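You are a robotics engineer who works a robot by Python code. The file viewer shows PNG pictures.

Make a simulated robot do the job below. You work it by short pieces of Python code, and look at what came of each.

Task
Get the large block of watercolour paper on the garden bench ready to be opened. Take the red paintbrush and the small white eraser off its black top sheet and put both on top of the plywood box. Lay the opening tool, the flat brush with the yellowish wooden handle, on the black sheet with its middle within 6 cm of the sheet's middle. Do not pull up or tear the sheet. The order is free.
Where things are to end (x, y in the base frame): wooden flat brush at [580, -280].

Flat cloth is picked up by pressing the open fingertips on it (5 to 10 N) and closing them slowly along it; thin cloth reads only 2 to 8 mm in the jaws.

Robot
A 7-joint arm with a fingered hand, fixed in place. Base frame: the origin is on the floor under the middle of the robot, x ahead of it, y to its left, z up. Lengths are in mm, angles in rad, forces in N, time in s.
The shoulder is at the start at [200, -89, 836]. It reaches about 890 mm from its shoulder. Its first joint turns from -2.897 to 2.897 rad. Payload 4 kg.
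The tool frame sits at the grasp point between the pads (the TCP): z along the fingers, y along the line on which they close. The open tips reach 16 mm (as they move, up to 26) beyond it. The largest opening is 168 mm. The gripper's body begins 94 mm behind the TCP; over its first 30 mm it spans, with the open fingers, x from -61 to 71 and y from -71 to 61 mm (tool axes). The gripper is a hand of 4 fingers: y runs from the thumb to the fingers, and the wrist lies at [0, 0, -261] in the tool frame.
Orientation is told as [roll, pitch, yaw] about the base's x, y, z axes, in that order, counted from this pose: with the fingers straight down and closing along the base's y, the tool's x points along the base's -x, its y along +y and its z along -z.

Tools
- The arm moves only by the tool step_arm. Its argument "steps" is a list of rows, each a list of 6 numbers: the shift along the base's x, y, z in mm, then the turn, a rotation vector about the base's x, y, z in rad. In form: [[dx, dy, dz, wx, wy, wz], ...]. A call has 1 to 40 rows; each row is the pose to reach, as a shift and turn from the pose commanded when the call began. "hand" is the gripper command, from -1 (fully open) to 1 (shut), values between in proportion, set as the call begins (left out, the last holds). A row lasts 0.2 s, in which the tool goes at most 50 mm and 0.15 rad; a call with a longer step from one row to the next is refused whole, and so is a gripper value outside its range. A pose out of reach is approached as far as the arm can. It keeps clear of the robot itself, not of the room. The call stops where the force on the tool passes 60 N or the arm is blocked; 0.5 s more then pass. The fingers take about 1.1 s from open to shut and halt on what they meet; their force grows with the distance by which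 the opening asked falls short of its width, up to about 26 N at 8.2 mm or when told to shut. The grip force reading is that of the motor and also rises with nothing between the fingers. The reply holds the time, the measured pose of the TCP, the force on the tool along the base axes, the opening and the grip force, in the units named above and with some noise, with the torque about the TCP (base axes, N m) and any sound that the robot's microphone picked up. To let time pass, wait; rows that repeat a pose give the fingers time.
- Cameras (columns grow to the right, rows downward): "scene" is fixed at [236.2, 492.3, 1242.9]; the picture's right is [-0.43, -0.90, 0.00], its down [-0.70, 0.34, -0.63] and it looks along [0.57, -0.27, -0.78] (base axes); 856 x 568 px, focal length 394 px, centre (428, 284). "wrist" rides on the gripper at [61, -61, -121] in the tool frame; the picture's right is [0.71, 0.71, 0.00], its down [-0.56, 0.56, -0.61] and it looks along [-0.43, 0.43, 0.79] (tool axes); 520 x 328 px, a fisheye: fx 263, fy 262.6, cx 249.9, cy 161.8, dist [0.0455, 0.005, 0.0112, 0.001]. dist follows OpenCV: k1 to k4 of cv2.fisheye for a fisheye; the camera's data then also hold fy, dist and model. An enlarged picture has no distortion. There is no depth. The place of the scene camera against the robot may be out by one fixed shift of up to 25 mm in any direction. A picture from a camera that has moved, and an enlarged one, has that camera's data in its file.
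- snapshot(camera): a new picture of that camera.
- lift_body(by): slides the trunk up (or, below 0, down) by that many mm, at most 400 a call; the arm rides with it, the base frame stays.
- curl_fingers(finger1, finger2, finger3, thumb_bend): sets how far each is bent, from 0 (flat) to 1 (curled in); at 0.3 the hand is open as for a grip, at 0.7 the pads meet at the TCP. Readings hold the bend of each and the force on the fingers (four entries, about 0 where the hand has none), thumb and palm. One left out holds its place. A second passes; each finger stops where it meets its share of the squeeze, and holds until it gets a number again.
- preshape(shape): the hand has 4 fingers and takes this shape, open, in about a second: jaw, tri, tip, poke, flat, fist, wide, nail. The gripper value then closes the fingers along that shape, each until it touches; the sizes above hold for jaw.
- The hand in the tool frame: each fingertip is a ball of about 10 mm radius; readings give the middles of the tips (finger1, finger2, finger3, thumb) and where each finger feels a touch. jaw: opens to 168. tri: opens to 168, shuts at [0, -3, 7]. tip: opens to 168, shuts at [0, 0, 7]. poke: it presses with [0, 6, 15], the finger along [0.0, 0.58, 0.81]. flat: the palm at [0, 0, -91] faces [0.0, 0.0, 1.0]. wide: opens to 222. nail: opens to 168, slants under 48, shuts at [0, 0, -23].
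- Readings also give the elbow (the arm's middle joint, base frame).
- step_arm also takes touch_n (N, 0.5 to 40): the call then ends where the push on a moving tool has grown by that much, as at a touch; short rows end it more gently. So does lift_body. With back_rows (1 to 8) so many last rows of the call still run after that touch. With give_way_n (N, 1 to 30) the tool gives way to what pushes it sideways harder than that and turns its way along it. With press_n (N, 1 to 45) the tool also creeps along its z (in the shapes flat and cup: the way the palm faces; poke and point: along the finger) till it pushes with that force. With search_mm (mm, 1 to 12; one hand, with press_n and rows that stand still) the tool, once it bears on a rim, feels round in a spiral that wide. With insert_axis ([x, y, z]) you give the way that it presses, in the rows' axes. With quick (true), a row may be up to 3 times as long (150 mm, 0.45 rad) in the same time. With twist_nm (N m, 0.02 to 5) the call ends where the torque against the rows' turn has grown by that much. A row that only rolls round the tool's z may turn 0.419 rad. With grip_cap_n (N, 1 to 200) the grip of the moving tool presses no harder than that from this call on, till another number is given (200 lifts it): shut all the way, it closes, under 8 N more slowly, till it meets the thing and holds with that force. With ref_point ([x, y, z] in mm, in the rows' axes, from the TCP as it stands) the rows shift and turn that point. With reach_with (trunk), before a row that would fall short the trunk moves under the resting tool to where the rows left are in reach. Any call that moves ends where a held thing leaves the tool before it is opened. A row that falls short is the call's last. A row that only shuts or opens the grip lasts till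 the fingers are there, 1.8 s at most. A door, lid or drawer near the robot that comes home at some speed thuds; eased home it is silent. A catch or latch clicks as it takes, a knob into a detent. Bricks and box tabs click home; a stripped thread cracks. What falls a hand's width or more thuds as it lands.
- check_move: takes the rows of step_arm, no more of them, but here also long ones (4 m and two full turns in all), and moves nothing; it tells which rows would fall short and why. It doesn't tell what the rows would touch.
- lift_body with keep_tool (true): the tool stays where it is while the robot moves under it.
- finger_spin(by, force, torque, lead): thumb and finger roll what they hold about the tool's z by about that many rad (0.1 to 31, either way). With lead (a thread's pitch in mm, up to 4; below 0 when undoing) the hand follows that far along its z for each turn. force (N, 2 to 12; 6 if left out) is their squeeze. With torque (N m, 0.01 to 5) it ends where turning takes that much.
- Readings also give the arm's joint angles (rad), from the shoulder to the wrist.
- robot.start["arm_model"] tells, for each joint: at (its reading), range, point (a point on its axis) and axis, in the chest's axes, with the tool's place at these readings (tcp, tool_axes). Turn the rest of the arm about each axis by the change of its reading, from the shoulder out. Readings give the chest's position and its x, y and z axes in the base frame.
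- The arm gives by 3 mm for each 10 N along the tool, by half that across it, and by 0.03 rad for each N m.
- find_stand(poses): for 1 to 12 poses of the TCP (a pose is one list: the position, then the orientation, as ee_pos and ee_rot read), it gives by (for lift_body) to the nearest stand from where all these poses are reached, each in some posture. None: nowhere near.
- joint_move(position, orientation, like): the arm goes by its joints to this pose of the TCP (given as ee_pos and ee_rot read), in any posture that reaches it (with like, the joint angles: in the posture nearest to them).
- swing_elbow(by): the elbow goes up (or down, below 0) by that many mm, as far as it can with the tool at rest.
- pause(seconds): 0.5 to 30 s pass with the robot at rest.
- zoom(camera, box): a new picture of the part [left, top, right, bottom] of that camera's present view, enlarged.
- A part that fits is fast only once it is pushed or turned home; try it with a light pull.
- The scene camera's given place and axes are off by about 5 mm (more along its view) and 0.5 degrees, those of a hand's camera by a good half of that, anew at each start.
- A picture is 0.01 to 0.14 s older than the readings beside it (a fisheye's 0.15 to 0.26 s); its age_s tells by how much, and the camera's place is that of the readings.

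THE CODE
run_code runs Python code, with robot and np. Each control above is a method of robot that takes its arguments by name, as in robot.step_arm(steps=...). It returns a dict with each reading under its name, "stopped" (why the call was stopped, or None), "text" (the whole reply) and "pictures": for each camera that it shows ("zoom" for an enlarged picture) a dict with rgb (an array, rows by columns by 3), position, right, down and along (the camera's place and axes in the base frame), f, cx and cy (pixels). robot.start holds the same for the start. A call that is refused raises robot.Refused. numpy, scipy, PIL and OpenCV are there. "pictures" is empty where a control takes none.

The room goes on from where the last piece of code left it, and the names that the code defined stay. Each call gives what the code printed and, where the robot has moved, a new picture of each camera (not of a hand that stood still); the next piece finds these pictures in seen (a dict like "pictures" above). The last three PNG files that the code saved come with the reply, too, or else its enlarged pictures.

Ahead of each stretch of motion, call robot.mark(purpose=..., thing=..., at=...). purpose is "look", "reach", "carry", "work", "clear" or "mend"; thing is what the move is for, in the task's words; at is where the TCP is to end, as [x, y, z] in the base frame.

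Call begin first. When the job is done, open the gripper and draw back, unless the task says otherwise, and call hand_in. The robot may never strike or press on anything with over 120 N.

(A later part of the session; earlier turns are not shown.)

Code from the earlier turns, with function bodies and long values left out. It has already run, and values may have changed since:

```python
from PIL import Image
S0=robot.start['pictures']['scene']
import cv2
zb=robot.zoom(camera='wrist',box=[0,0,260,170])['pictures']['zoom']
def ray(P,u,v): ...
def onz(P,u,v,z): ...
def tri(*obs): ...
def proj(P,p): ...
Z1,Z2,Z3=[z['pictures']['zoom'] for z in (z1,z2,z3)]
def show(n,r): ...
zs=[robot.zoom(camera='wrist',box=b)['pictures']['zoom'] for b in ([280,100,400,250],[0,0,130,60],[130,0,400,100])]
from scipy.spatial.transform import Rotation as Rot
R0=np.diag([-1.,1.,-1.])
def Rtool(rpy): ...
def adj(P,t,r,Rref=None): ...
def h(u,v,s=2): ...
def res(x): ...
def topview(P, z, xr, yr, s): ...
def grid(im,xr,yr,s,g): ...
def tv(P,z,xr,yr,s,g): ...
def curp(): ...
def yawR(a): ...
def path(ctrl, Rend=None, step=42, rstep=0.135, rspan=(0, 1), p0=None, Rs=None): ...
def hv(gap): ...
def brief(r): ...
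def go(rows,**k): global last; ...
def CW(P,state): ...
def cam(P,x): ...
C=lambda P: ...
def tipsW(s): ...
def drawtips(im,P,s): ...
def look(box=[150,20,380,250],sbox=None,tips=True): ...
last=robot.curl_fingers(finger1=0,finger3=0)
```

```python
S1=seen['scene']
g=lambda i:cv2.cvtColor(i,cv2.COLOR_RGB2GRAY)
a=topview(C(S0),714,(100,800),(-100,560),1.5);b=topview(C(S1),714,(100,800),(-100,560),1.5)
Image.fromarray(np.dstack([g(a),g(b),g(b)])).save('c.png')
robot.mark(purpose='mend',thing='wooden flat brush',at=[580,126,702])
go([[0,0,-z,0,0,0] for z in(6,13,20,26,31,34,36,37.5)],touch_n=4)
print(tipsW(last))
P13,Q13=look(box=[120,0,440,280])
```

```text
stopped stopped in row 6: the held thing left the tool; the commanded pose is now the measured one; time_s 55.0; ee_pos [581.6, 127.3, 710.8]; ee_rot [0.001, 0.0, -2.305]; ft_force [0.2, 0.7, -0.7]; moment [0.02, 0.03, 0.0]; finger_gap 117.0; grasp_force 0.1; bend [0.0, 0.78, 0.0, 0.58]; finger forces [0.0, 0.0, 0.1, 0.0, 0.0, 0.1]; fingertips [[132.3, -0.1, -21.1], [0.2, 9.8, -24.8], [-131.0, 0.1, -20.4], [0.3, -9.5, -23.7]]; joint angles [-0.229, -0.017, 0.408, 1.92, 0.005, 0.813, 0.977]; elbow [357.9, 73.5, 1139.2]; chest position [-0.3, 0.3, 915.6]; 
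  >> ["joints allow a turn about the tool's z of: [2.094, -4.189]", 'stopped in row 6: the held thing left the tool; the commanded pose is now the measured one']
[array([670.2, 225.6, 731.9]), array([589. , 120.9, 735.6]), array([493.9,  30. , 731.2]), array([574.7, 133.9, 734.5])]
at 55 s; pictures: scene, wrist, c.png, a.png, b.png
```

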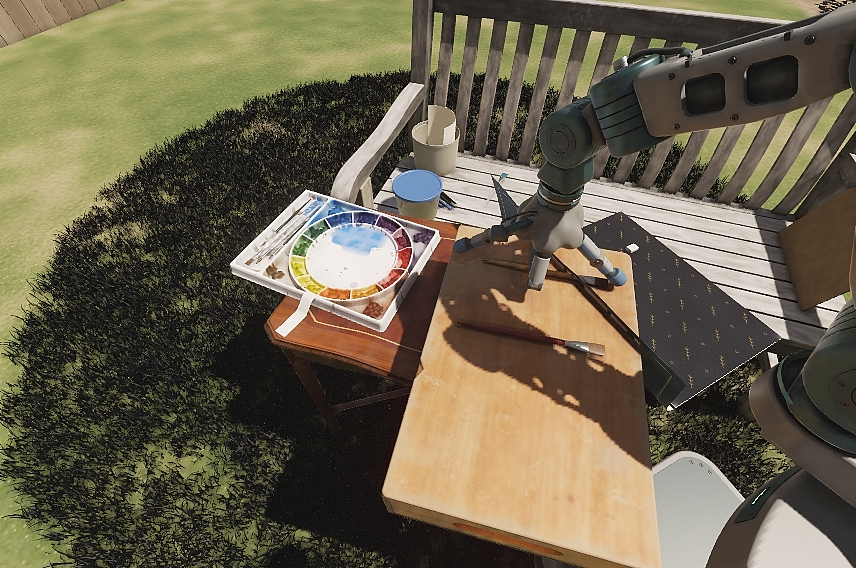

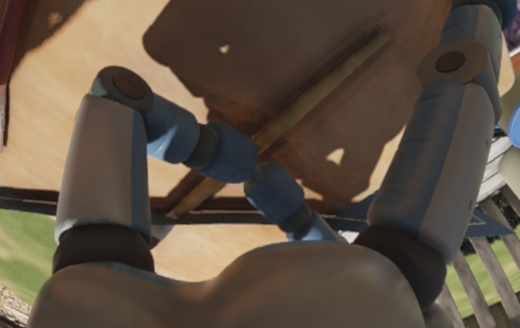

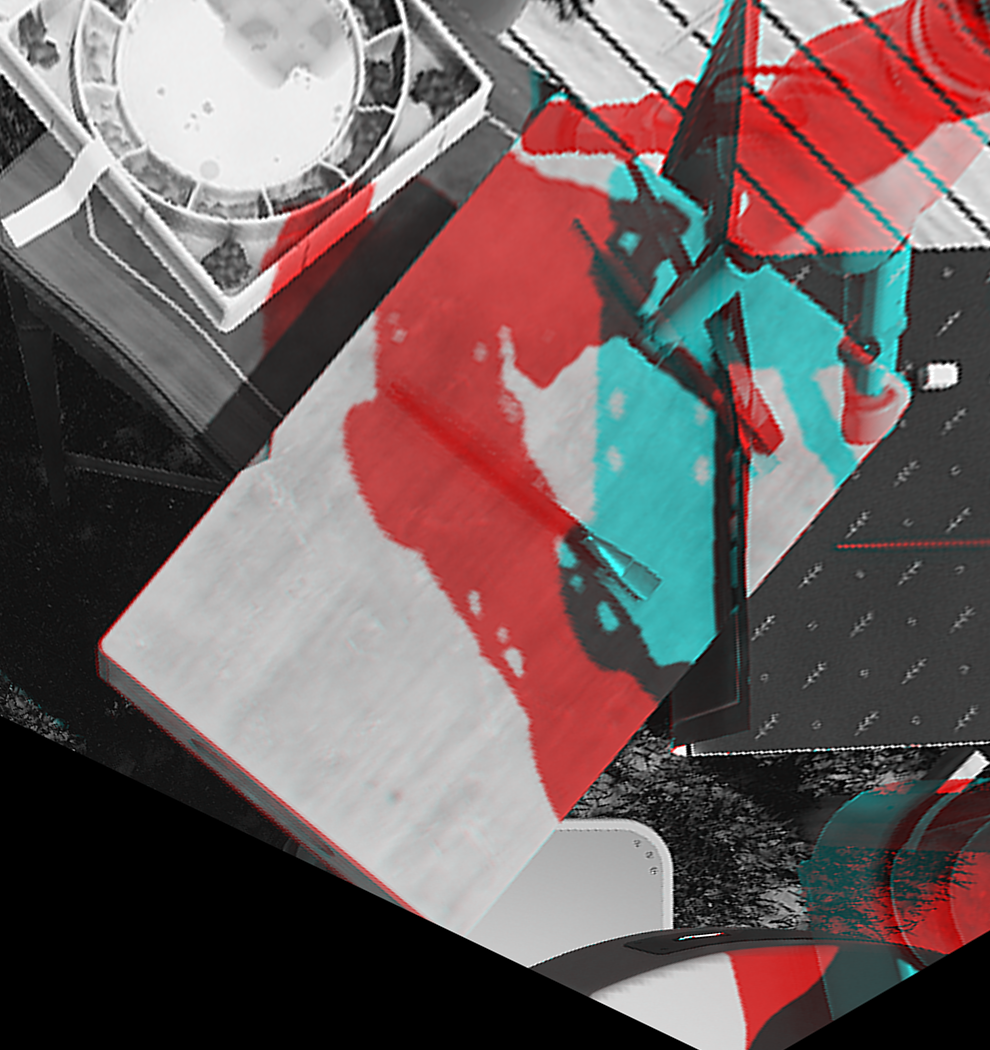

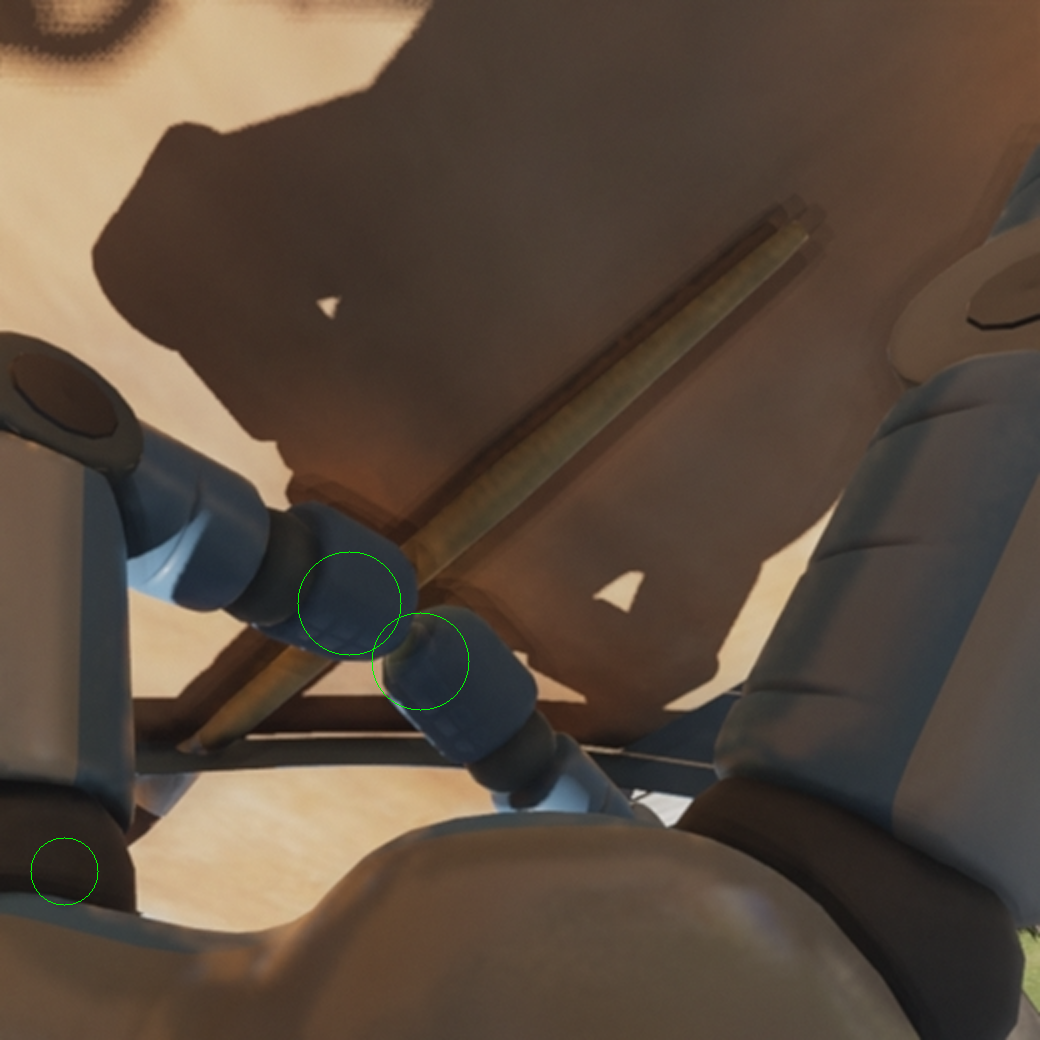

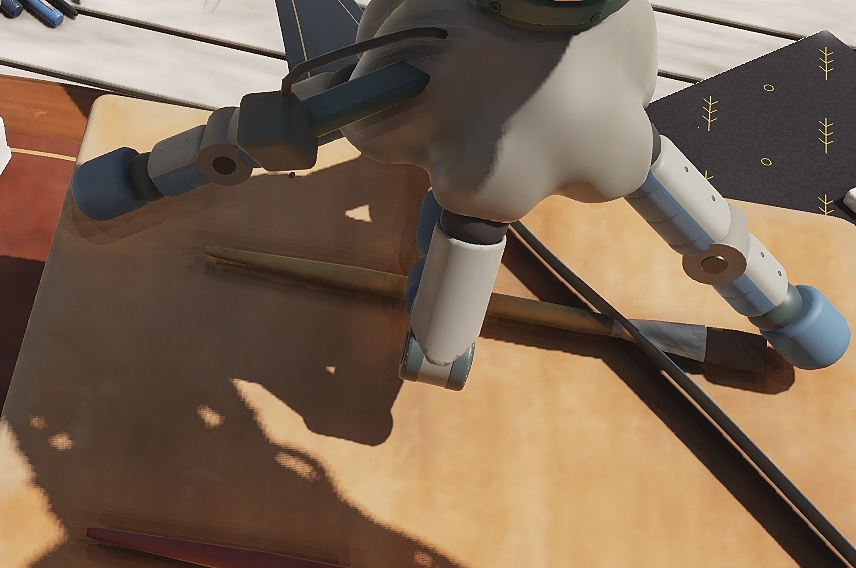

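```python
zb_=713.5+4.8
print([onz(C(P13),*h(u,v),zb_) for u,v in[(803,228),(620,400),(425,568),(280,688),(200,742)]])
print([onz(C(Q13),u,v,zb_) for u,v in[(208,252),(300,268),(400,286),(490,303),(612,325),(706,343)]])
Image.fromarray(np.hstack([tv(C(P13),zb_,(470,680),(10,220),3.5,10),tv(C(Q13),zb_,(470,680),(10,220),3.5,10)])).save('c.png')
```

```text
[array([642. , 197. , 718.3]), array([621.2, 169.3, 718.3]), array([589.7, 131.4, 718.3]), array([557.2,  94. , 718.3]), array([535.1,  72.8, 718.3])]
[array([635.7, 195.8, 718.3]), array([613. , 167.9, 718.3]), array([588.5, 138.3, 718.3]), array([566.5, 112.3, 718.3]), array([537.6,  77.4, 718.3]), array([515.4,  51.4, 718.3])]
at 55 s; pictures: c.png
```

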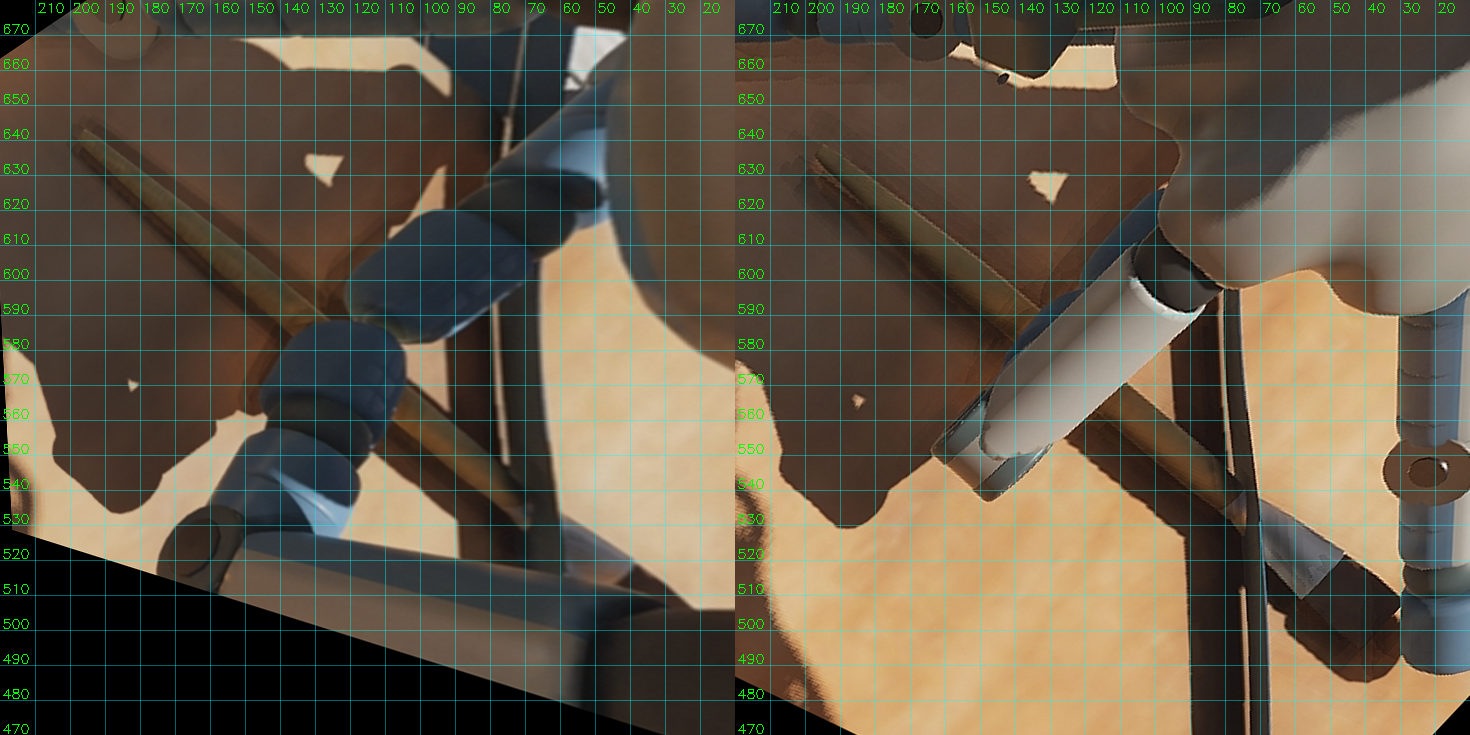

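```python
robot.mark(purpose='mend',thing='wooden flat brush',at=[584,128,701])
p,Rs=curp();d=np.array([584,128,720])-p;rv=(yawR(np.deg2rad(-140))*Rs.inv()).as_rotvec()
go([[d[0]*f,d[1]*f,d[2]*g_,*(rv*f)] for f,g_ in((0,.6),(.15,1),(.5,1),(.85,1),(1,1))],hand=hv(20),grip_cap_n=200)
last=robot.curl_fingers(finger1=0,finger3=0);brief(last)
p,_=curp();dz=p[2]-700
go([[584-p[0],128-p[1],-z,0,0,0] for z in(5,10,dz-6,dz-4,dz-2,dz,dz+1.5,dz+3)],touch_n=4)
print(tipsW(last))
P14,Q14=look(box=[120,0,440,280])
```

```text
stopped None; time_s 56.5; ee_pos [584.0, 128.1, 720.1]; ee_rot [0.0, -0.002, -2.445]; ft_force [-0.1, -0.6, -0.9]; moment [0.0, 0.02, 0.02]; finger_gap 20.0; grasp_force 0.0; bend [0.05, 0.73, 0.05, 0.5]; finger forces [0.1, 0.1, 0.0, 0.0, 0.1, 0.1]; fingertips [[123.5, -0.5, -12.6], [0.5, 19.3, -22.9], [-123.5, -0.6, -12.9], [-0.3, -19.4, -23.5]]; joint angles [-0.25, 0.012, 0.4, 1.897, 0.003, 0.846, 1.112]; elbow [351.0, 74.8, 1144.1]; chest position [-0.3, 0.3, 915.6]; 
  >> ["joints allow a turn about the tool's z of: [2.094, -4.363]"]
stopped None; time_s 57.4; ee_pos [584.0, 128.0, 720.1]; ee_rot [0.0, -0.001, -2.445]; ft_force [0.0, -0.3, -0.6]; moment [0.0, 0.02, 0.0]; finger_gap 112.8; grasp_force 0.0; bend [0.0, 0.73, 0.0, 0.5]; finger forces [0.1, 0.1, 0.0, 0.0, 0.0, 0.1]; fingertips [[126.4, 0.2, -14.9], [0.5, 19.3, -22.9], [-125.5, -0.1, -15.4], [-0.3, -19.4, -23.5]]; joint angles [-0.25, 0.012, 0.4, 1.897, 0.005, 0.846, 1.11]; elbow [351.0, 74.8, 1144.1]; chest position [-0.3, 0.3, 915.6]; 
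  >> ['mean force: [0.24, 0.19, 0.13]']
stopped stopped in row 5: the force on the tool changed by as much as was asked; the commanded pose now lies on the row's line, as far along as the tool got; time_s 59.0; ee_pos [583.1, 126.4, 706.2]; ee_rot [0.0, -0.004, -2.445]; ft_force [-1.5, -1.2, 4.7]; moment [-0.21, 0.27, -0.05]; finger_gap 113.9; grasp_force 2.6; bend [0.0, 0.73, 0.05, 0.5]; finger forces [1.0, 0.1, 4.0, 0.1, 0.0, 0.0]; fingertips [[126.2, 0.3, -15.2], [0.5, 19.3, -22.9], [-124.2, 0.7, -13.4], [-0.3, -19.4, -23.5]]; joint angles [-0.25, 0.012, 0.428, 1.906, 0.005, 0.812, 1.11]; elbow [361.9, 74.8, 1140.6]; chest position [-0.6, 0.2, 915.7]; 
  >> ['touch: [[127.4, -0.1, -6.6], -, [-124.3, 0.3, -5.8], -]', "joints allow a turn about the tool's z of: [2.094, -4.363]", "stopped in row 5: the force on the tool changed by as much as was asked; the commanded pose now lies on the row's line, as far along as the tool got"]
[array([680.1, 207.2, 720.9]), array([595.9, 112. , 729.1]), array([488.3,  46.2, 720.1]), array([570.5, 141.1, 729.7])]
at 59 s; pictures: scene, wrist, a.png, b.png
```

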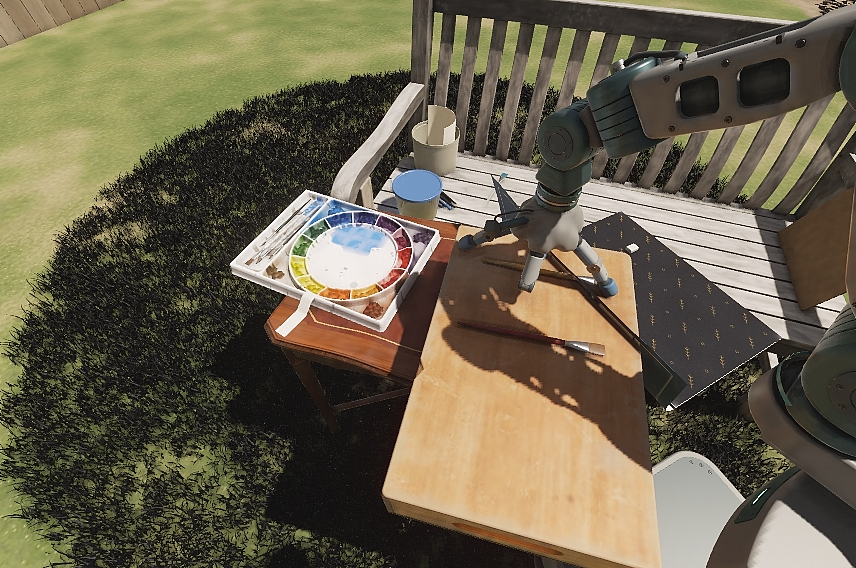

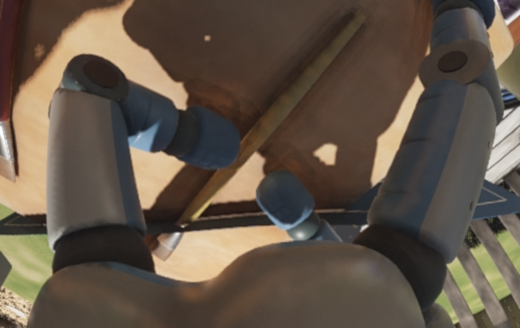

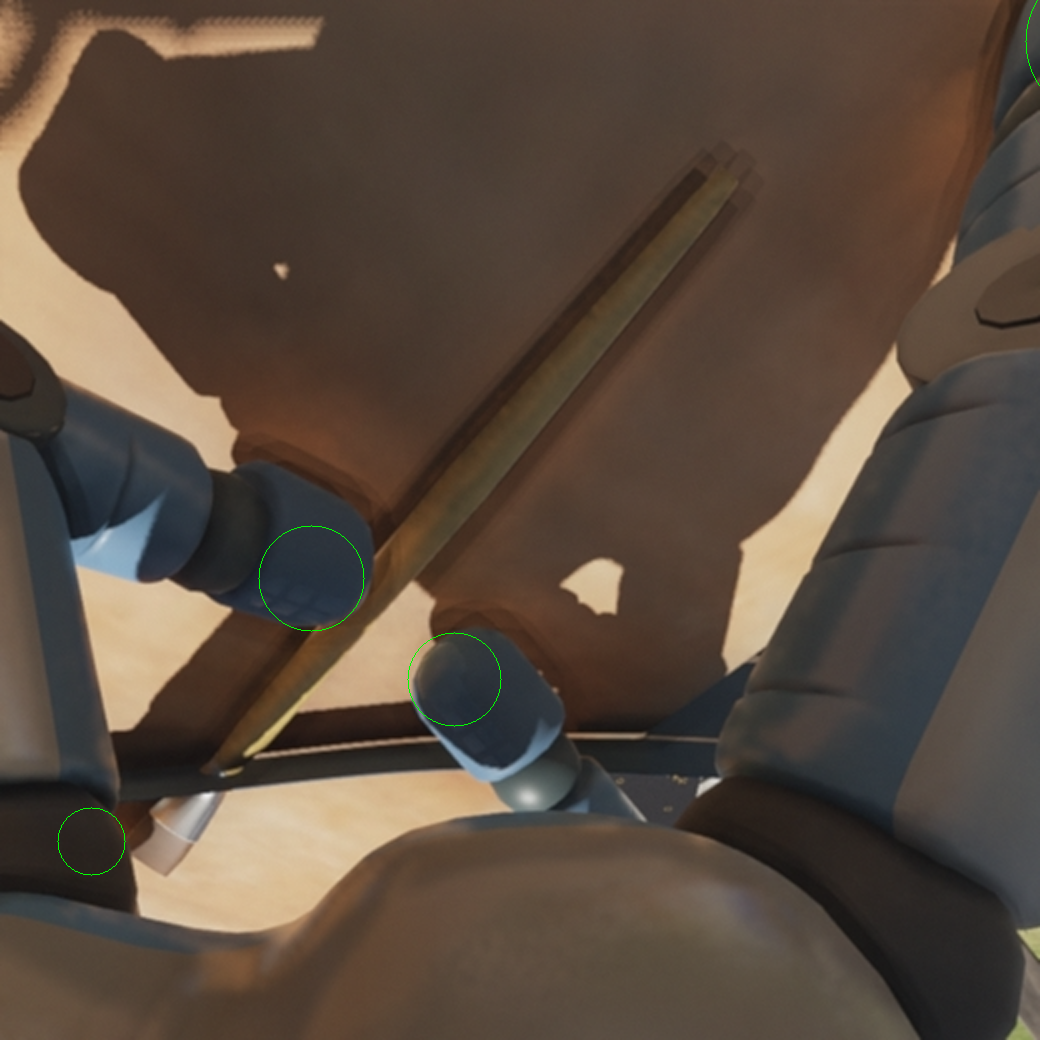

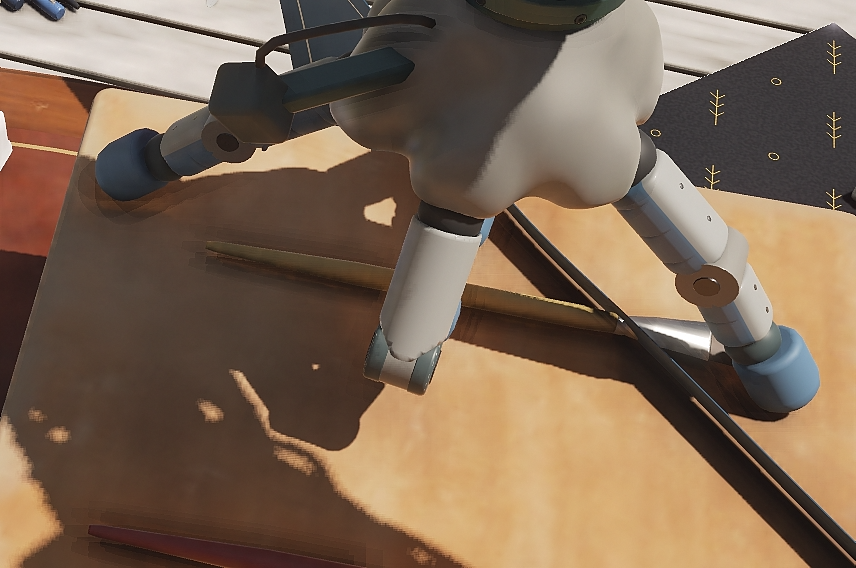

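```python
go([[0,0,0,0,0,0]]*5,press_n=12)
last=robot.curl_fingers(finger1=0,finger3=0);brief(last)
print(tipsW(last))
```

```text
stopped None; time_s 60.3; ee_pos [583.4, 127.4, 702.1]; ee_rot [0.005, 0.0, -2.447]; ft_force [-1.1, -1.0, 9.6]; moment [-0.18, 0.03, -0.01]; finger_gap 116.8; grasp_force 3.1; bend [0.0, 0.73, 0.0, 0.5]; finger forces [3.2, 0.0, 4.2, 0.0, 0.1, 0.0]; fingertips [[129.5, 0.4, -18.3], [0.5, 19.3, -22.9], [-129.7, -0.3, -19.6], [-0.3, -19.4, -23.5]]; joint angles [-0.251, 0.012, 0.44, 1.911, 0.009, 0.791, 1.11]; elbow [362.6, 73.2, 1140.7]; chest position [-0.5, -0.1, 915.5]; 
  >> ['mean force: [-0.49, -0.34, 6.05]', 'touch: [[130.2, 0.4, -12.1], -, [-130.4, 0.3, -11.2], -]', "joints allow a turn about the tool's z of: [2.094, -4.363]"]
stopped None; time_s 61.2; ee_pos [583.2, 127.2, 702.0]; ee_rot [0.007, -0.005, -2.446]; ft_force [-1.8, -0.8, 10.0]; moment [-0.15, 0.07, -0.05]; finger_gap 117.5; grasp_force 4.6; bend [0.0, 0.73, 0.0, 0.5]; finger forces [3.8, 0.0, 4.5, 0.0, 0.0, 0.0]; fingertips [[131.4, 0.0, -19.7], [0.5, 19.3, -22.9], [-130.7, -0.2, -17.9], [-0.3, -19.4, -23.5]]; joint angles [-0.251, 0.012, 0.442, 1.909, 0.01, 0.792, 1.108]; elbow [360.6, 77.2, 1136.6]; chest position [-0.5, -0.1, 915.5]; 
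  >> ['mean force: [-1.55, -0.33, 9.97]', 'touch: [[131.4, -0.3, -11.9], -, [-129.6, -0.9, -10.8], -]']
[array([684.1, 211.6, 721. ]), array([595.9, 112.9, 725. ]), array([482.7,  43.8, 720.6]), array([570.5, 142.1, 725.4])]
at 61 s; pictures: scene, wrist
```

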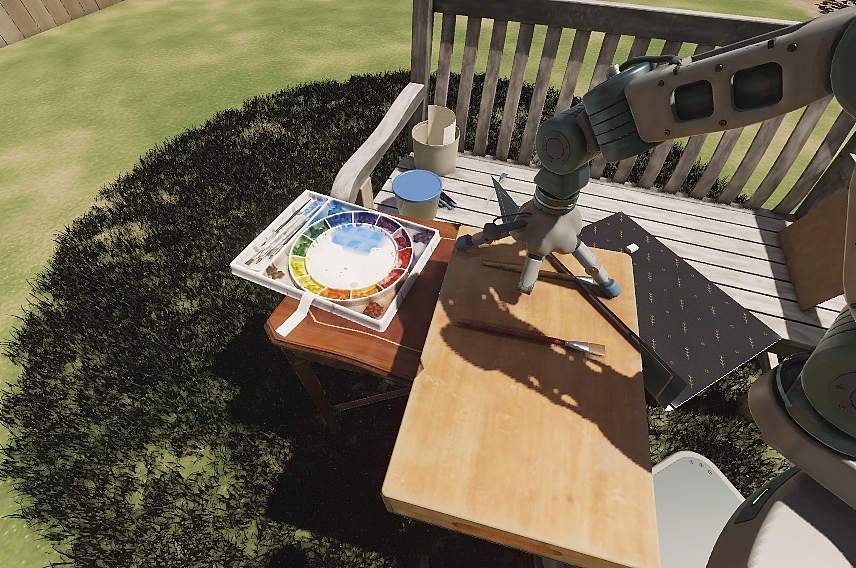

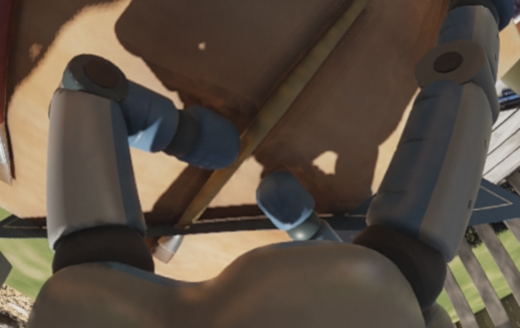

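```python
go([[0,0,0,0,0,0]]*4,hand=1,grip_cap_n=6,press_n=13)
print(tipsW(last))
if last['grasp_force']>3 and last['finger forces'][1]>2 and last['finger forces'][4]>2:
    robot.mark(purpose='carry',thing='wooden flat brush',at=[592,-266,425])
    go([[0,0,z,0,0,0] for z in(4,9,16,24,32,40)])
P15,Q15=look(box=[120,0,440,280])
```

```text
stopped None; time_s 63.5; ee_pos [583.5, 126.8, 701.4]; ee_rot [0.005, 0.002, -2.446]; ft_force [-0.6, 0.3, 13.9]; moment [-0.09, 0.06, -0.11]; finger_gap 3.9; grasp_force 6.9; bend [0.0, 0.79, 0.0, 0.53]; finger forces [6.7, 3.5, 7.4, 0.0, 3.3, 0.0]; fingertips [[130.2, 0.4, -19.4], [0.0, 6.0, -24.0], [-129.6, 0.4, -19.2], [-0.5, -15.7, -24.4]]; joint angles [-0.25, 0.012, 0.443, 1.909, 0.005, 0.787, 1.11]; elbow [362.7, 75.4, 1135.0]; chest position [-0.6, -0.1, 915.5]; 
  >> ['mean force: [-0.34, 0.87, 12.82]', 'touch: [[129.3, -0.2, -11.8], [-3.8, -0.9, -17.1], [-130.5, -0.2, -11.4], [2.3, -9.0, -18.8]]', "joints allow a turn about the tool's z of: [2.094, -4.363]"]
[array([683.6, 210. , 721.1]), array([587.2, 122.3, 725.4]), array([484.2,  43.5, 720.3]), array([572.9, 138.6, 725.7])]
stopped None; time_s 65.3; ee_pos [583.1, 126.0, 736.1]; ee_rot [0.002, -0.001, -2.447]; ft_force [-0.3, 0.3, -0.4]; moment [0.02, 0.0, 0.05]; finger_gap 2.2; grasp_force 6.1; bend [0.2, 0.79, 0.2, 0.54]; finger forces [0.2, 5.2, 0.3, 0.0, 5.7, 0.1]; fingertips [[106.5, 0.3, 1.2], [-0.1, 4.8, -23.0], [-106.8, -0.3, 1.6], [0.0, -15.0, -25.3]]; joint angles [-0.248, 0.014, 0.363, 1.885, 0.005, 0.894, 1.105]; elbow [345.3, 68.5, 1144.0]; chest position [-0.0, 0.5, 916.0]; 
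  >> ['touch: [-, [-3.6, -0.9, -14.6], [-104.4, 4.1, 7.9], [1.3, -9.4, -17.7]]', "joints allow a turn about the tool's z of: [2.094, -4.363]"]
at 65 s; pictures: scene, wrist, a.png, b.png
```

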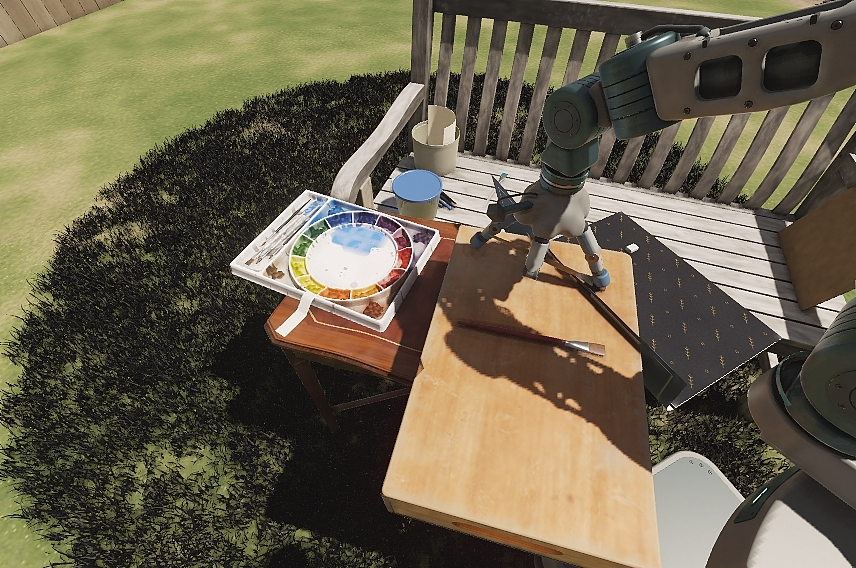

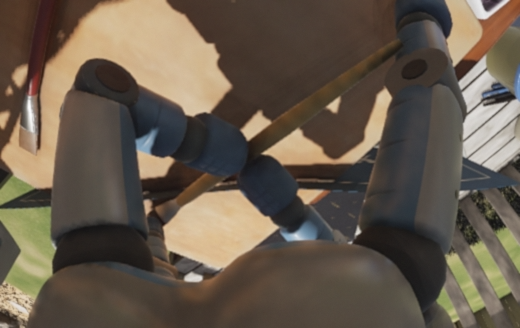

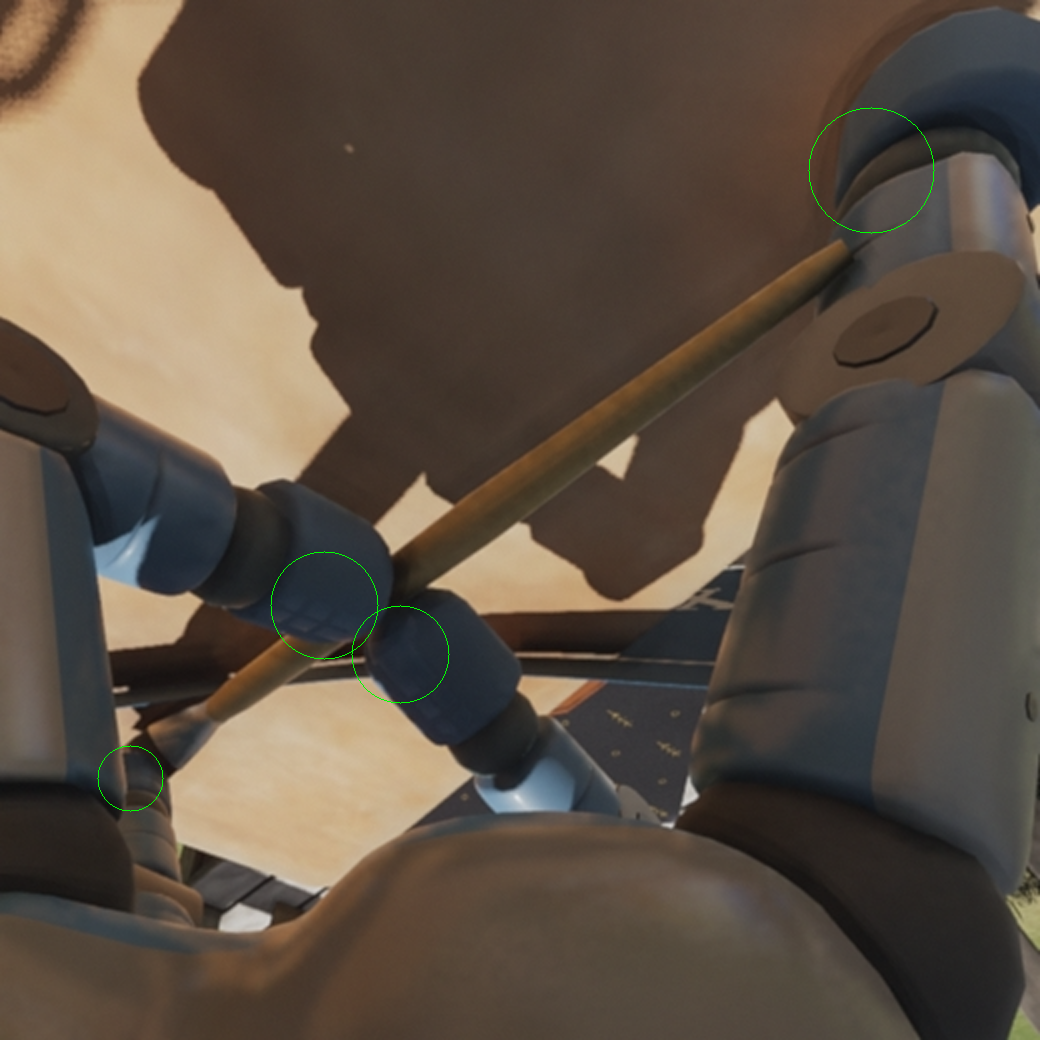

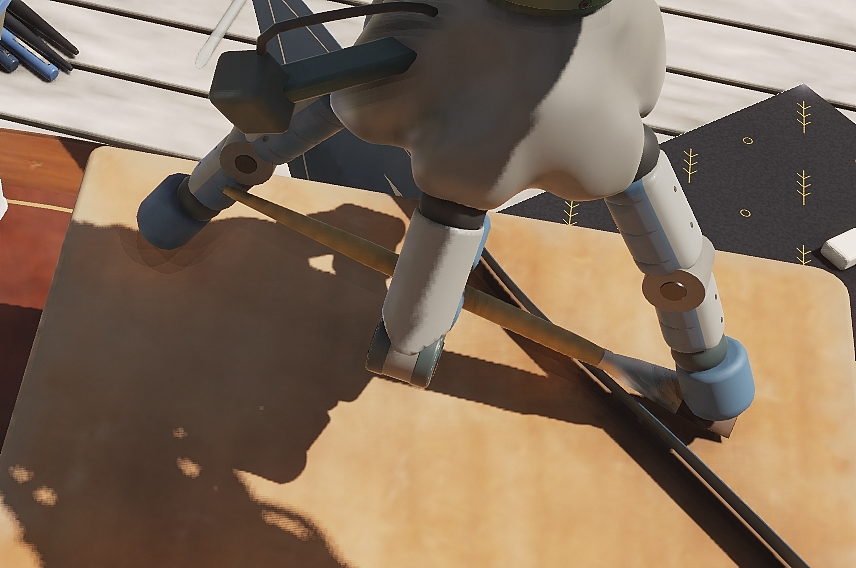

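```python
def erR(pitch,roll=2.8,yaw=-88): return Rot.from_euler('y',-np.deg2rad(pitch))*Rot.from_euler('x',np.deg2rad(roll))*yawR(np.deg2rad(yaw))
def tcp_for(pinch,Rr,pt=(0,0,-13)): return np.array(pinch)-Rr.as_matrix()@R0@np.array(pt)
for roll in (2.8,0):
  for pit in (6,8,10,12,14,16,18,20):
    Rr=erR(pit,roll);t=tcp_for([703.7,-357,435],Rr)
    print(roll,pit,t,robot.find_stand(poses=[[*t,*Rr.as_euler('xyz')]])['text'])
```

```text
2.8 6 [ 705.1 -356.4  422.1] by: None
2.8 8 [ 705.5 -356.4  422.1] by: None
2.8 10 [ 706.  -356.4  422.2] by: None
2.8 12 [ 706.4 -356.4  422.3] by: -100.0
2.8 14 [ 706.8 -356.4  422.4] by: -100.0
2.8 16 [ 707.3 -356.4  422.5] by: -100.0
2.8 18 [ 707.7 -356.4  422.7] by: -100.0
2.8 20 [ 708.1 -356.4  422.8] by: -100.0
0 6 [ 705.1 -357.   422.1] by: None
0 8 [ 705.5 -357.   422.1] by: None
0 10 [ 706.  -357.   422.2] by: -100.0
0 12 [ 706.4 -357.   422.3] by: -100.0
0 14 [ 706.8 -357.   422.4] by: -100.0
0 16 [ 707.3 -357.   422.5] by: -100.0
0 18 [ 707.7 -357.   422.6] by: -100.0
0 20 [ 708.1 -357.   422.8] by: -100.0
at 65 s; pictures: scene, wrist
```

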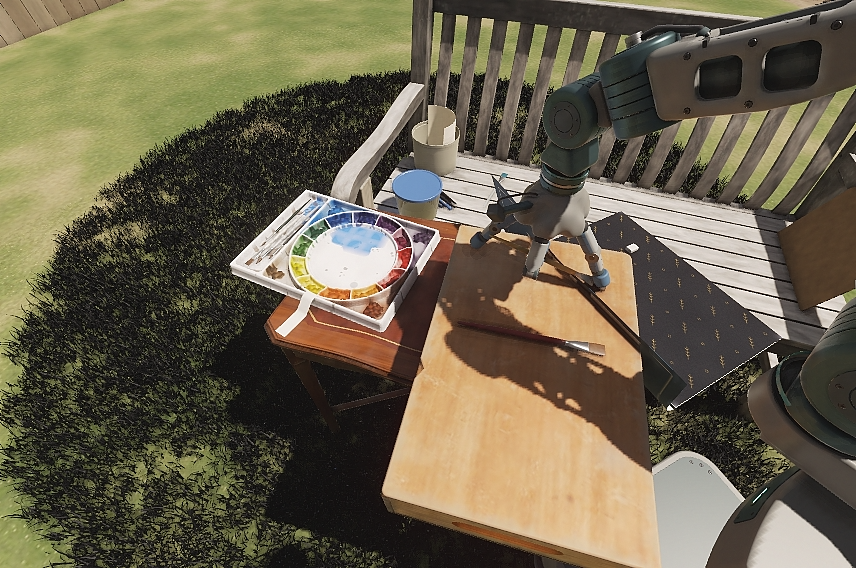

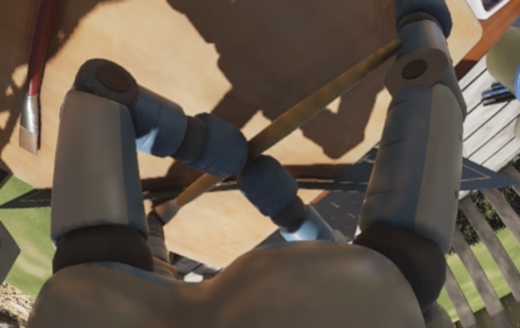

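```python
for p_ in ([533,-385,300],[533,-385,200],[533,-385,100],[640,-357,422],[660,-357,422],[670,-357,422],[680,-357,422]):
    print(p_,robot.find_stand(poses=[[*p_,0,0,-1.54]])['text'])
print([onz(C(Z2),u,v,442.5) for u,v in[(176,160),(222,133),(249,156),(203,180)]], [onz(C(zs[1]),*h(u,v),442.5) for u,v in[(668,425),(685,385),(768,447),(750,490)]])
print('sheet',[onz(C(Z1),u,v,433) for u,v in[(397,112),(749,390),(512,542)]], onz(C(zb),*h(744,708),433))
ypl=np.deg2rad(-132)
xd=yawR(ypl).as_matrix()@R0[:,0];yd=yawR(ypl).as_matrix()@R0[:,1]
Tpl=np.array([580,-280,0])+17*xd+5*yd;print(Tpl)
rows=path([[583,124,800],[600,20,815],[605,-230,800],[Tpl[0],Tpl[1],760],[Tpl[0],Tpl[1],610]],yawR(ypl),step=46)
p,_=curp();print(len(rows));print((np.array(rows)[:,:3]+p))
print(robot.check_move(steps=rows)['text'])
```

```text
[533, -385, 300] by: -200.0
[533, -385, 200] by: -300.0
[533, -385, 100] by: -400.0
[640, -357, 422] by: -100.0
[660, -357, 422] by: -100.0
[670, -357, 422] by: None
[680, -357, 422] by: None
[array([ 709.8, -338.7,  442.5]), array([ 714.1, -372.5,  442.5]), array([ 696.4, -372.9,  442.5]), array([ 693.8, -340.9,  442.5])] [array([ 711.9, -371.4,  442.5]), array([ 694.7, -370.9,  442.5]), array([ 691.8, -342. ,  442.5]), array([ 710.8, -342. ,  442.5])]
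sheet [array([ 841.9, -447.8,  433. ]), array([ 332. , -468.1,  433. ]), array([ 319.3, -107.9,  433. ])] [822.6 -89.7 433. ]
[ 595.1 -270.7    0. ]
16
[[ 583.5  122.6  758.7]
 [ 585.4  108.7  783. ]
 [ 589.    80.8  799.5]
 [ 593.    45.   806.6]
 [ 596.5    5.4  808.7]
 [ 599.2  -36.6  808.8]
 [ 601.   -80.2  807.2]
 [ 602.1 -124.5  804. ]
 [ 602.2 -168.6  798.4]
 [ 601.2 -211.2  789. ]
 [ 598.7 -245.9  766.6]
 [ 596.7 -261.5  730.3]
 [ 595.8 -267.4  694.1]
 [ 595.3 -269.7  661.3]
 [ 595.1 -270.5  632.9]
 [ 595.1 -270.7  610. ]]
every row is in reach
fingertips at the last pose, as now bent (base frame): [[665.0, -192.0, 608.0], [599.0, -273.0, 633.0], [526.0, -348.0, 608.0], [585.0, -260.0, 634.0]]
at 65 s; pictures: scene, wrist
```

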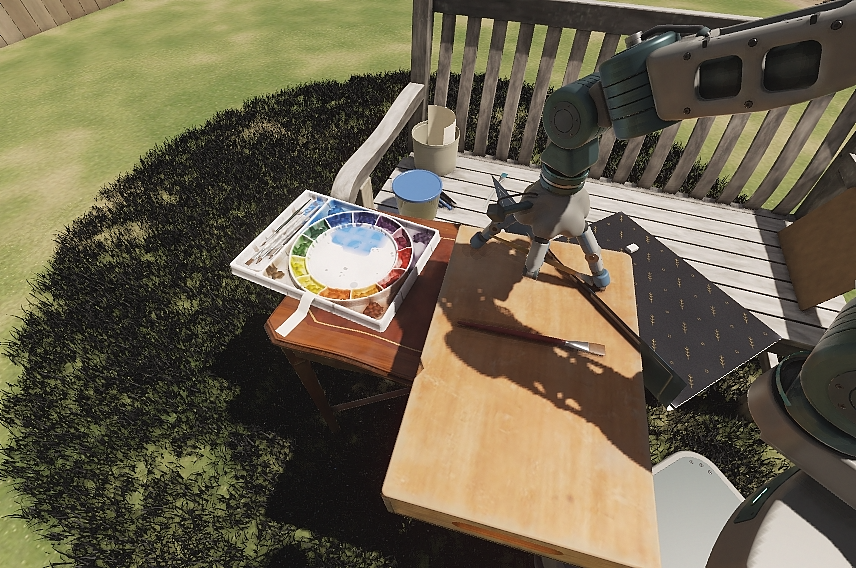

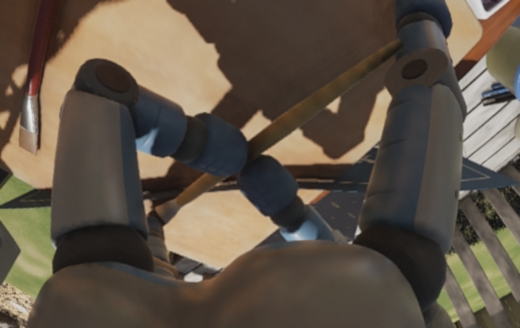

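```python
robot.mark(purpose='carry',thing='wooden flat brush',at=[595,-271,428])
rows=path([[583,124,795],[600,20,805],[605,-230,795],[Tpl[0],Tpl[1],760],[Tpl[0],Tpl[1],620]],yawR(ypl),step=46)
go(rows)
if last['stopped'] is None and last['finger forces'][1]>2:
    last=robot.lift_body(by=-155);brief(last)
print(tipsW(last))
P16,Q16=look(box=[120,0,440,280])
```

```text
stopped None; time_s 69.2; ee_pos [596.0, -269.4, 620.6]; ee_rot [0.003, -0.006, -2.303]; ft_force [-0.6, -0.3, 0.2]; moment [0.01, 0.02, -0.05]; finger_gap 1.4; grasp_force 6.2; bend [0.27, 0.8, 0.27, 0.54]; finger forces [0.3, 4.2, 0.0, 0.1, 4.6, 0.1]; fingertips [[96.7, 1.2, 4.7], [0.2, 4.0, -23.6], [-97.7, 0.2, 5.0], [0.0, -15.0, -25.3]]; joint angles [0.347, 0.159, 0.82, 1.583, 0.01, 0.738, 0.222]; elbow [403.8, -160.9, 1069.4]; chest position [-0.1, 0.4, 916.1]; 
  >> ['touch: [-, [-2.0, -0.9, -15.6], -, [2.3, -9.7, -15.4]]', "joints allow a turn about the tool's z of: [2.967, -3.316]"]
stopped None; time_s 71.7; ee_pos [596.8, -269.8, 465.1]; ee_rot [-0.001, 0.001, -2.302]; ft_force [-1.9, -0.5, -0.1]; moment [-0.01, -0.02, -0.02]; finger_gap 0.5; grasp_force 5.6; bend [0.27, 0.79, 0.27, 0.54]; finger forces [0.7, 4.2, 0.1, 0.0, 4.8, 0.0]; fingertips [[96.7, 1.2, 4.7], [0.0, 4.8, -23.8], [-97.7, 0.2, 5.0], [0.0, -15.0, -25.3]]; joint angles [0.356, 0.152, 0.82, 1.585, -0.002, 0.738, 0.225]; elbow [403.0, -163.6, 913.5]; chest position [-0.4, -1.0, 761.6]; 
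  >> ['touch: [[78.7, -9.7, -39.9], [-4.6, -0.4, -14.2], -, [5.6, -10.4, -13.3]]']
[array([ 662.3, -198.6,  460.5]), array([ 600.4, -273. ,  488.9]), array([ 531.7, -342.7,  460. ]), array([ 585.6, -259.8,  490.4])]
at 72 s; pictures: scene, wrist, a.png, b.png
```

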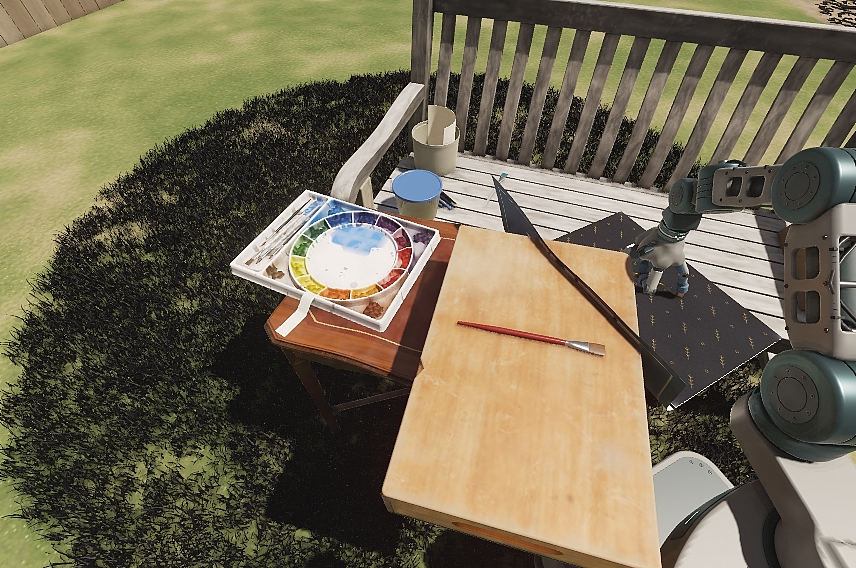

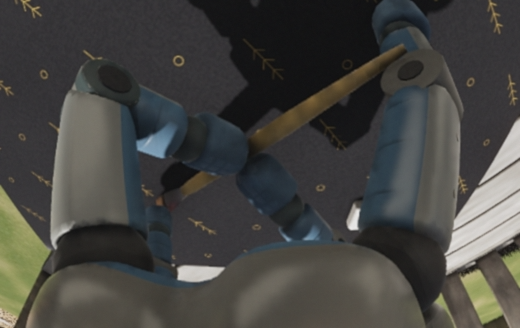

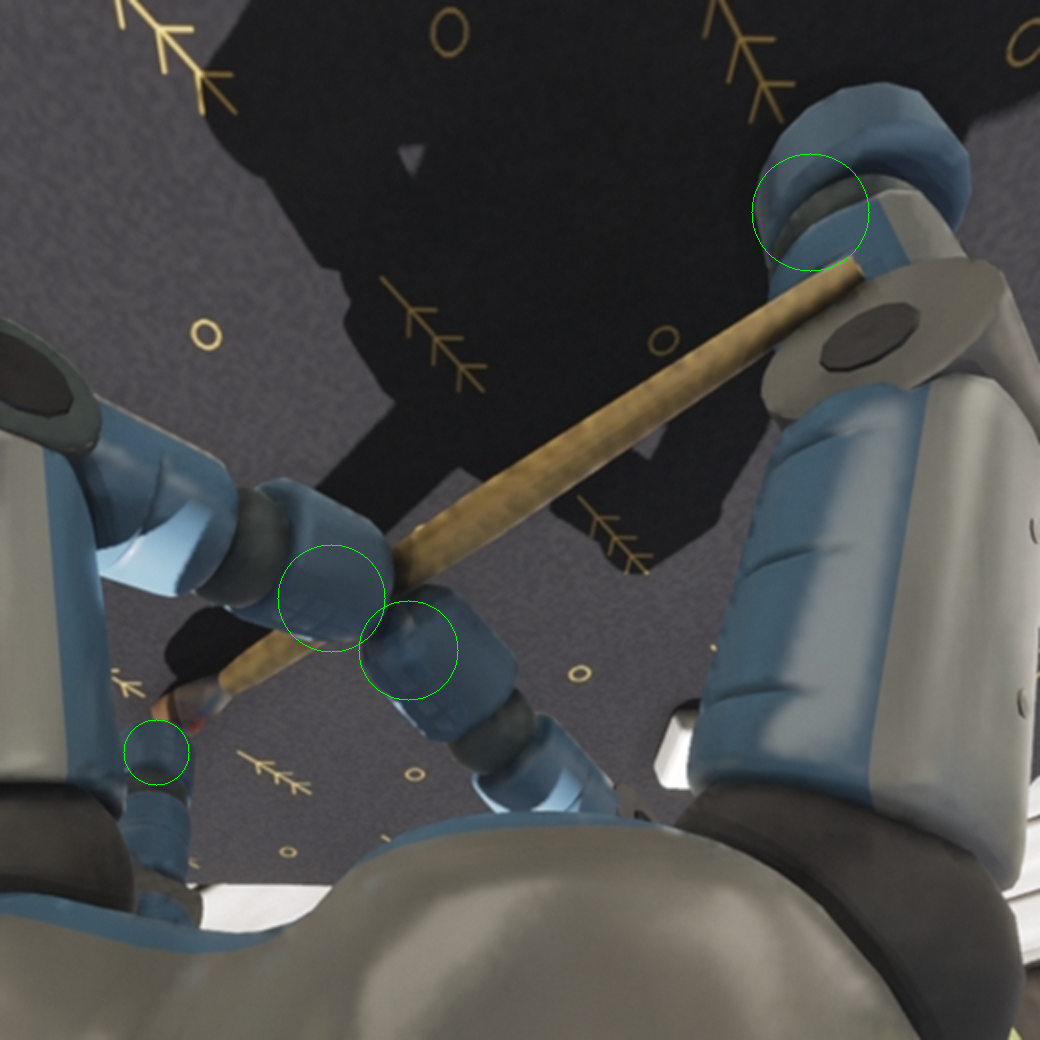

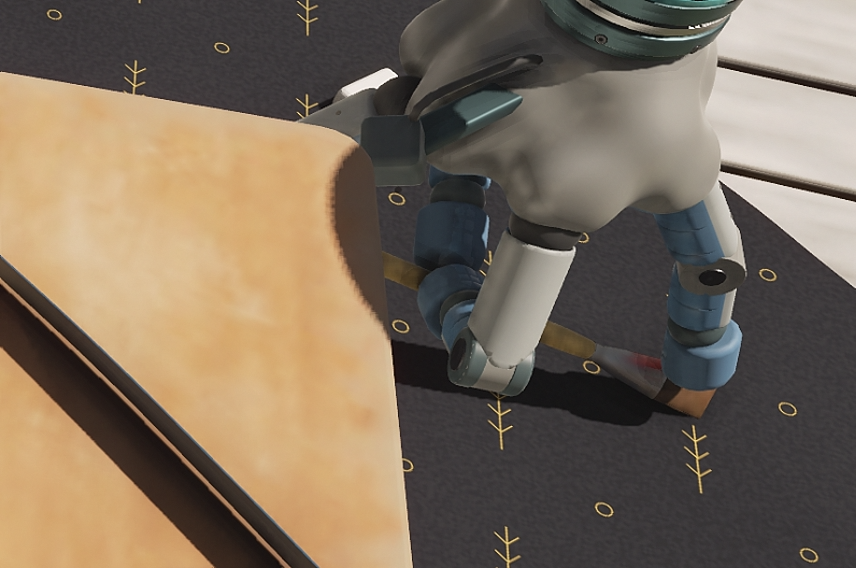

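```python
go([[0,0,-4,0,0,0],[0,0,-9,0,0,0]])
last=robot.curl_fingers(finger1=0,finger3=0);brief(last)
if last['stopped'] is None:
    go([[0,0,-z,0,0,0] for z in np.r_[3,6,9,11.5,14,16,18,19.5,21,22.5,24,25,26,27,28,29,30]],touch_n=4)
print(tipsW(last))
P17,Q17=look(box=[120,0,440,280])
```

```text
stopped stopped in row 2: the held thing left the tool; the commanded pose is now the measured one; time_s 73.0; ee_pos [596.6, -271.2, 455.2]; ee_rot [-0.001, 0.003, -2.302]; ft_force [-0.4, -0.4, -0.6]; moment [0.01, -0.01, 0.0]; finger_gap 0.2; grasp_force 5.9; bend [0.27, 0.8, 0.27, 0.55]; finger forces [0.0, 0.0, 0.0, 0.1, 0.1, 0.0]; fingertips [[96.7, 1.2, 4.7], [0.3, 2.8, -24.1], [-97.7, 0.2, 5.0], [0.1, -11.5, -25.1]]; joint angles [0.358, 0.152, 0.845, 1.578, -0.002, 0.717, 0.225]; elbow [407.6, -165.2, 910.2]; chest position [-0.5, -1.0, 761.6]; 
  >> ["joints allow a turn about the tool's z of: [2.967, -3.316]", 'stopped in row 2: the held thing left the tool; the commanded pose is now the measured one']
stopped None; time_s 74.2; ee_pos [596.6, -271.1, 455.2]; ee_rot [-0.001, 0.003, -2.302]; ft_force [-0.9, -0.1, 0.0]; moment [0.02, -0.02, -0.01]; finger_gap 99.4; grasp_force 0.0; bend [0.16, 0.8, 0.15, 0.55]; finger forces [0.0, 0.0, 0.0, 0.0, 0.0, 0.0]; fingertips [[112.2, -0.2, -3.3], [0.3, 2.8, -24.1], [-111.8, -0.6, -4.1], [0.1, -11.5, -25.1]]; joint angles [0.358, 0.152, 0.845, 1.578, -0.002, 0.717, 0.225]; elbow [407.6, -165.2, 910.2]; chest position [-0.5, -1.0, 761.6]; 
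  >> ['mean force: [0.07, -0.16, 0.15]']
stopped None; time_s 78.2; ee_pos [596.4, -269.3, 426.6]; ee_rot [-0.001, 0.001, -2.302]; ft_force [0.1, -0.1, 1.1]; moment [-0.06, 0.04, -0.02]; finger_gap 115.6; grasp_force 0.0; bend [0.0, 0.8, 0.0, 0.55]; finger forces [0.0, 0.0, 0.0, 0.0, 0.1, 0.0]; fingertips [[130.0, -0.2, -18.0], [-0.2, 2.7, -24.9], [-126.9, 0.3, -14.8], [0.1, -11.5, -25.1]]; joint angles [0.358, 0.15, 0.925, 1.552, 0.0, 0.665, 0.227]; elbow [418.9, -170.2, 889.4]; chest position [-0.5, -1.0, 761.6]; 
  >> ["joints allow a turn about the tool's z of: [2.967, -3.316]"]
[array([ 683.1, -172.4,  444.7]), array([ 598.3, -271.3,  451.5]), array([ 511.9, -364. ,  441.3]), array([ 587.9, -261.6,  451.7])]
at 78 s; pictures: scene, wrist, a.png, b.png
```

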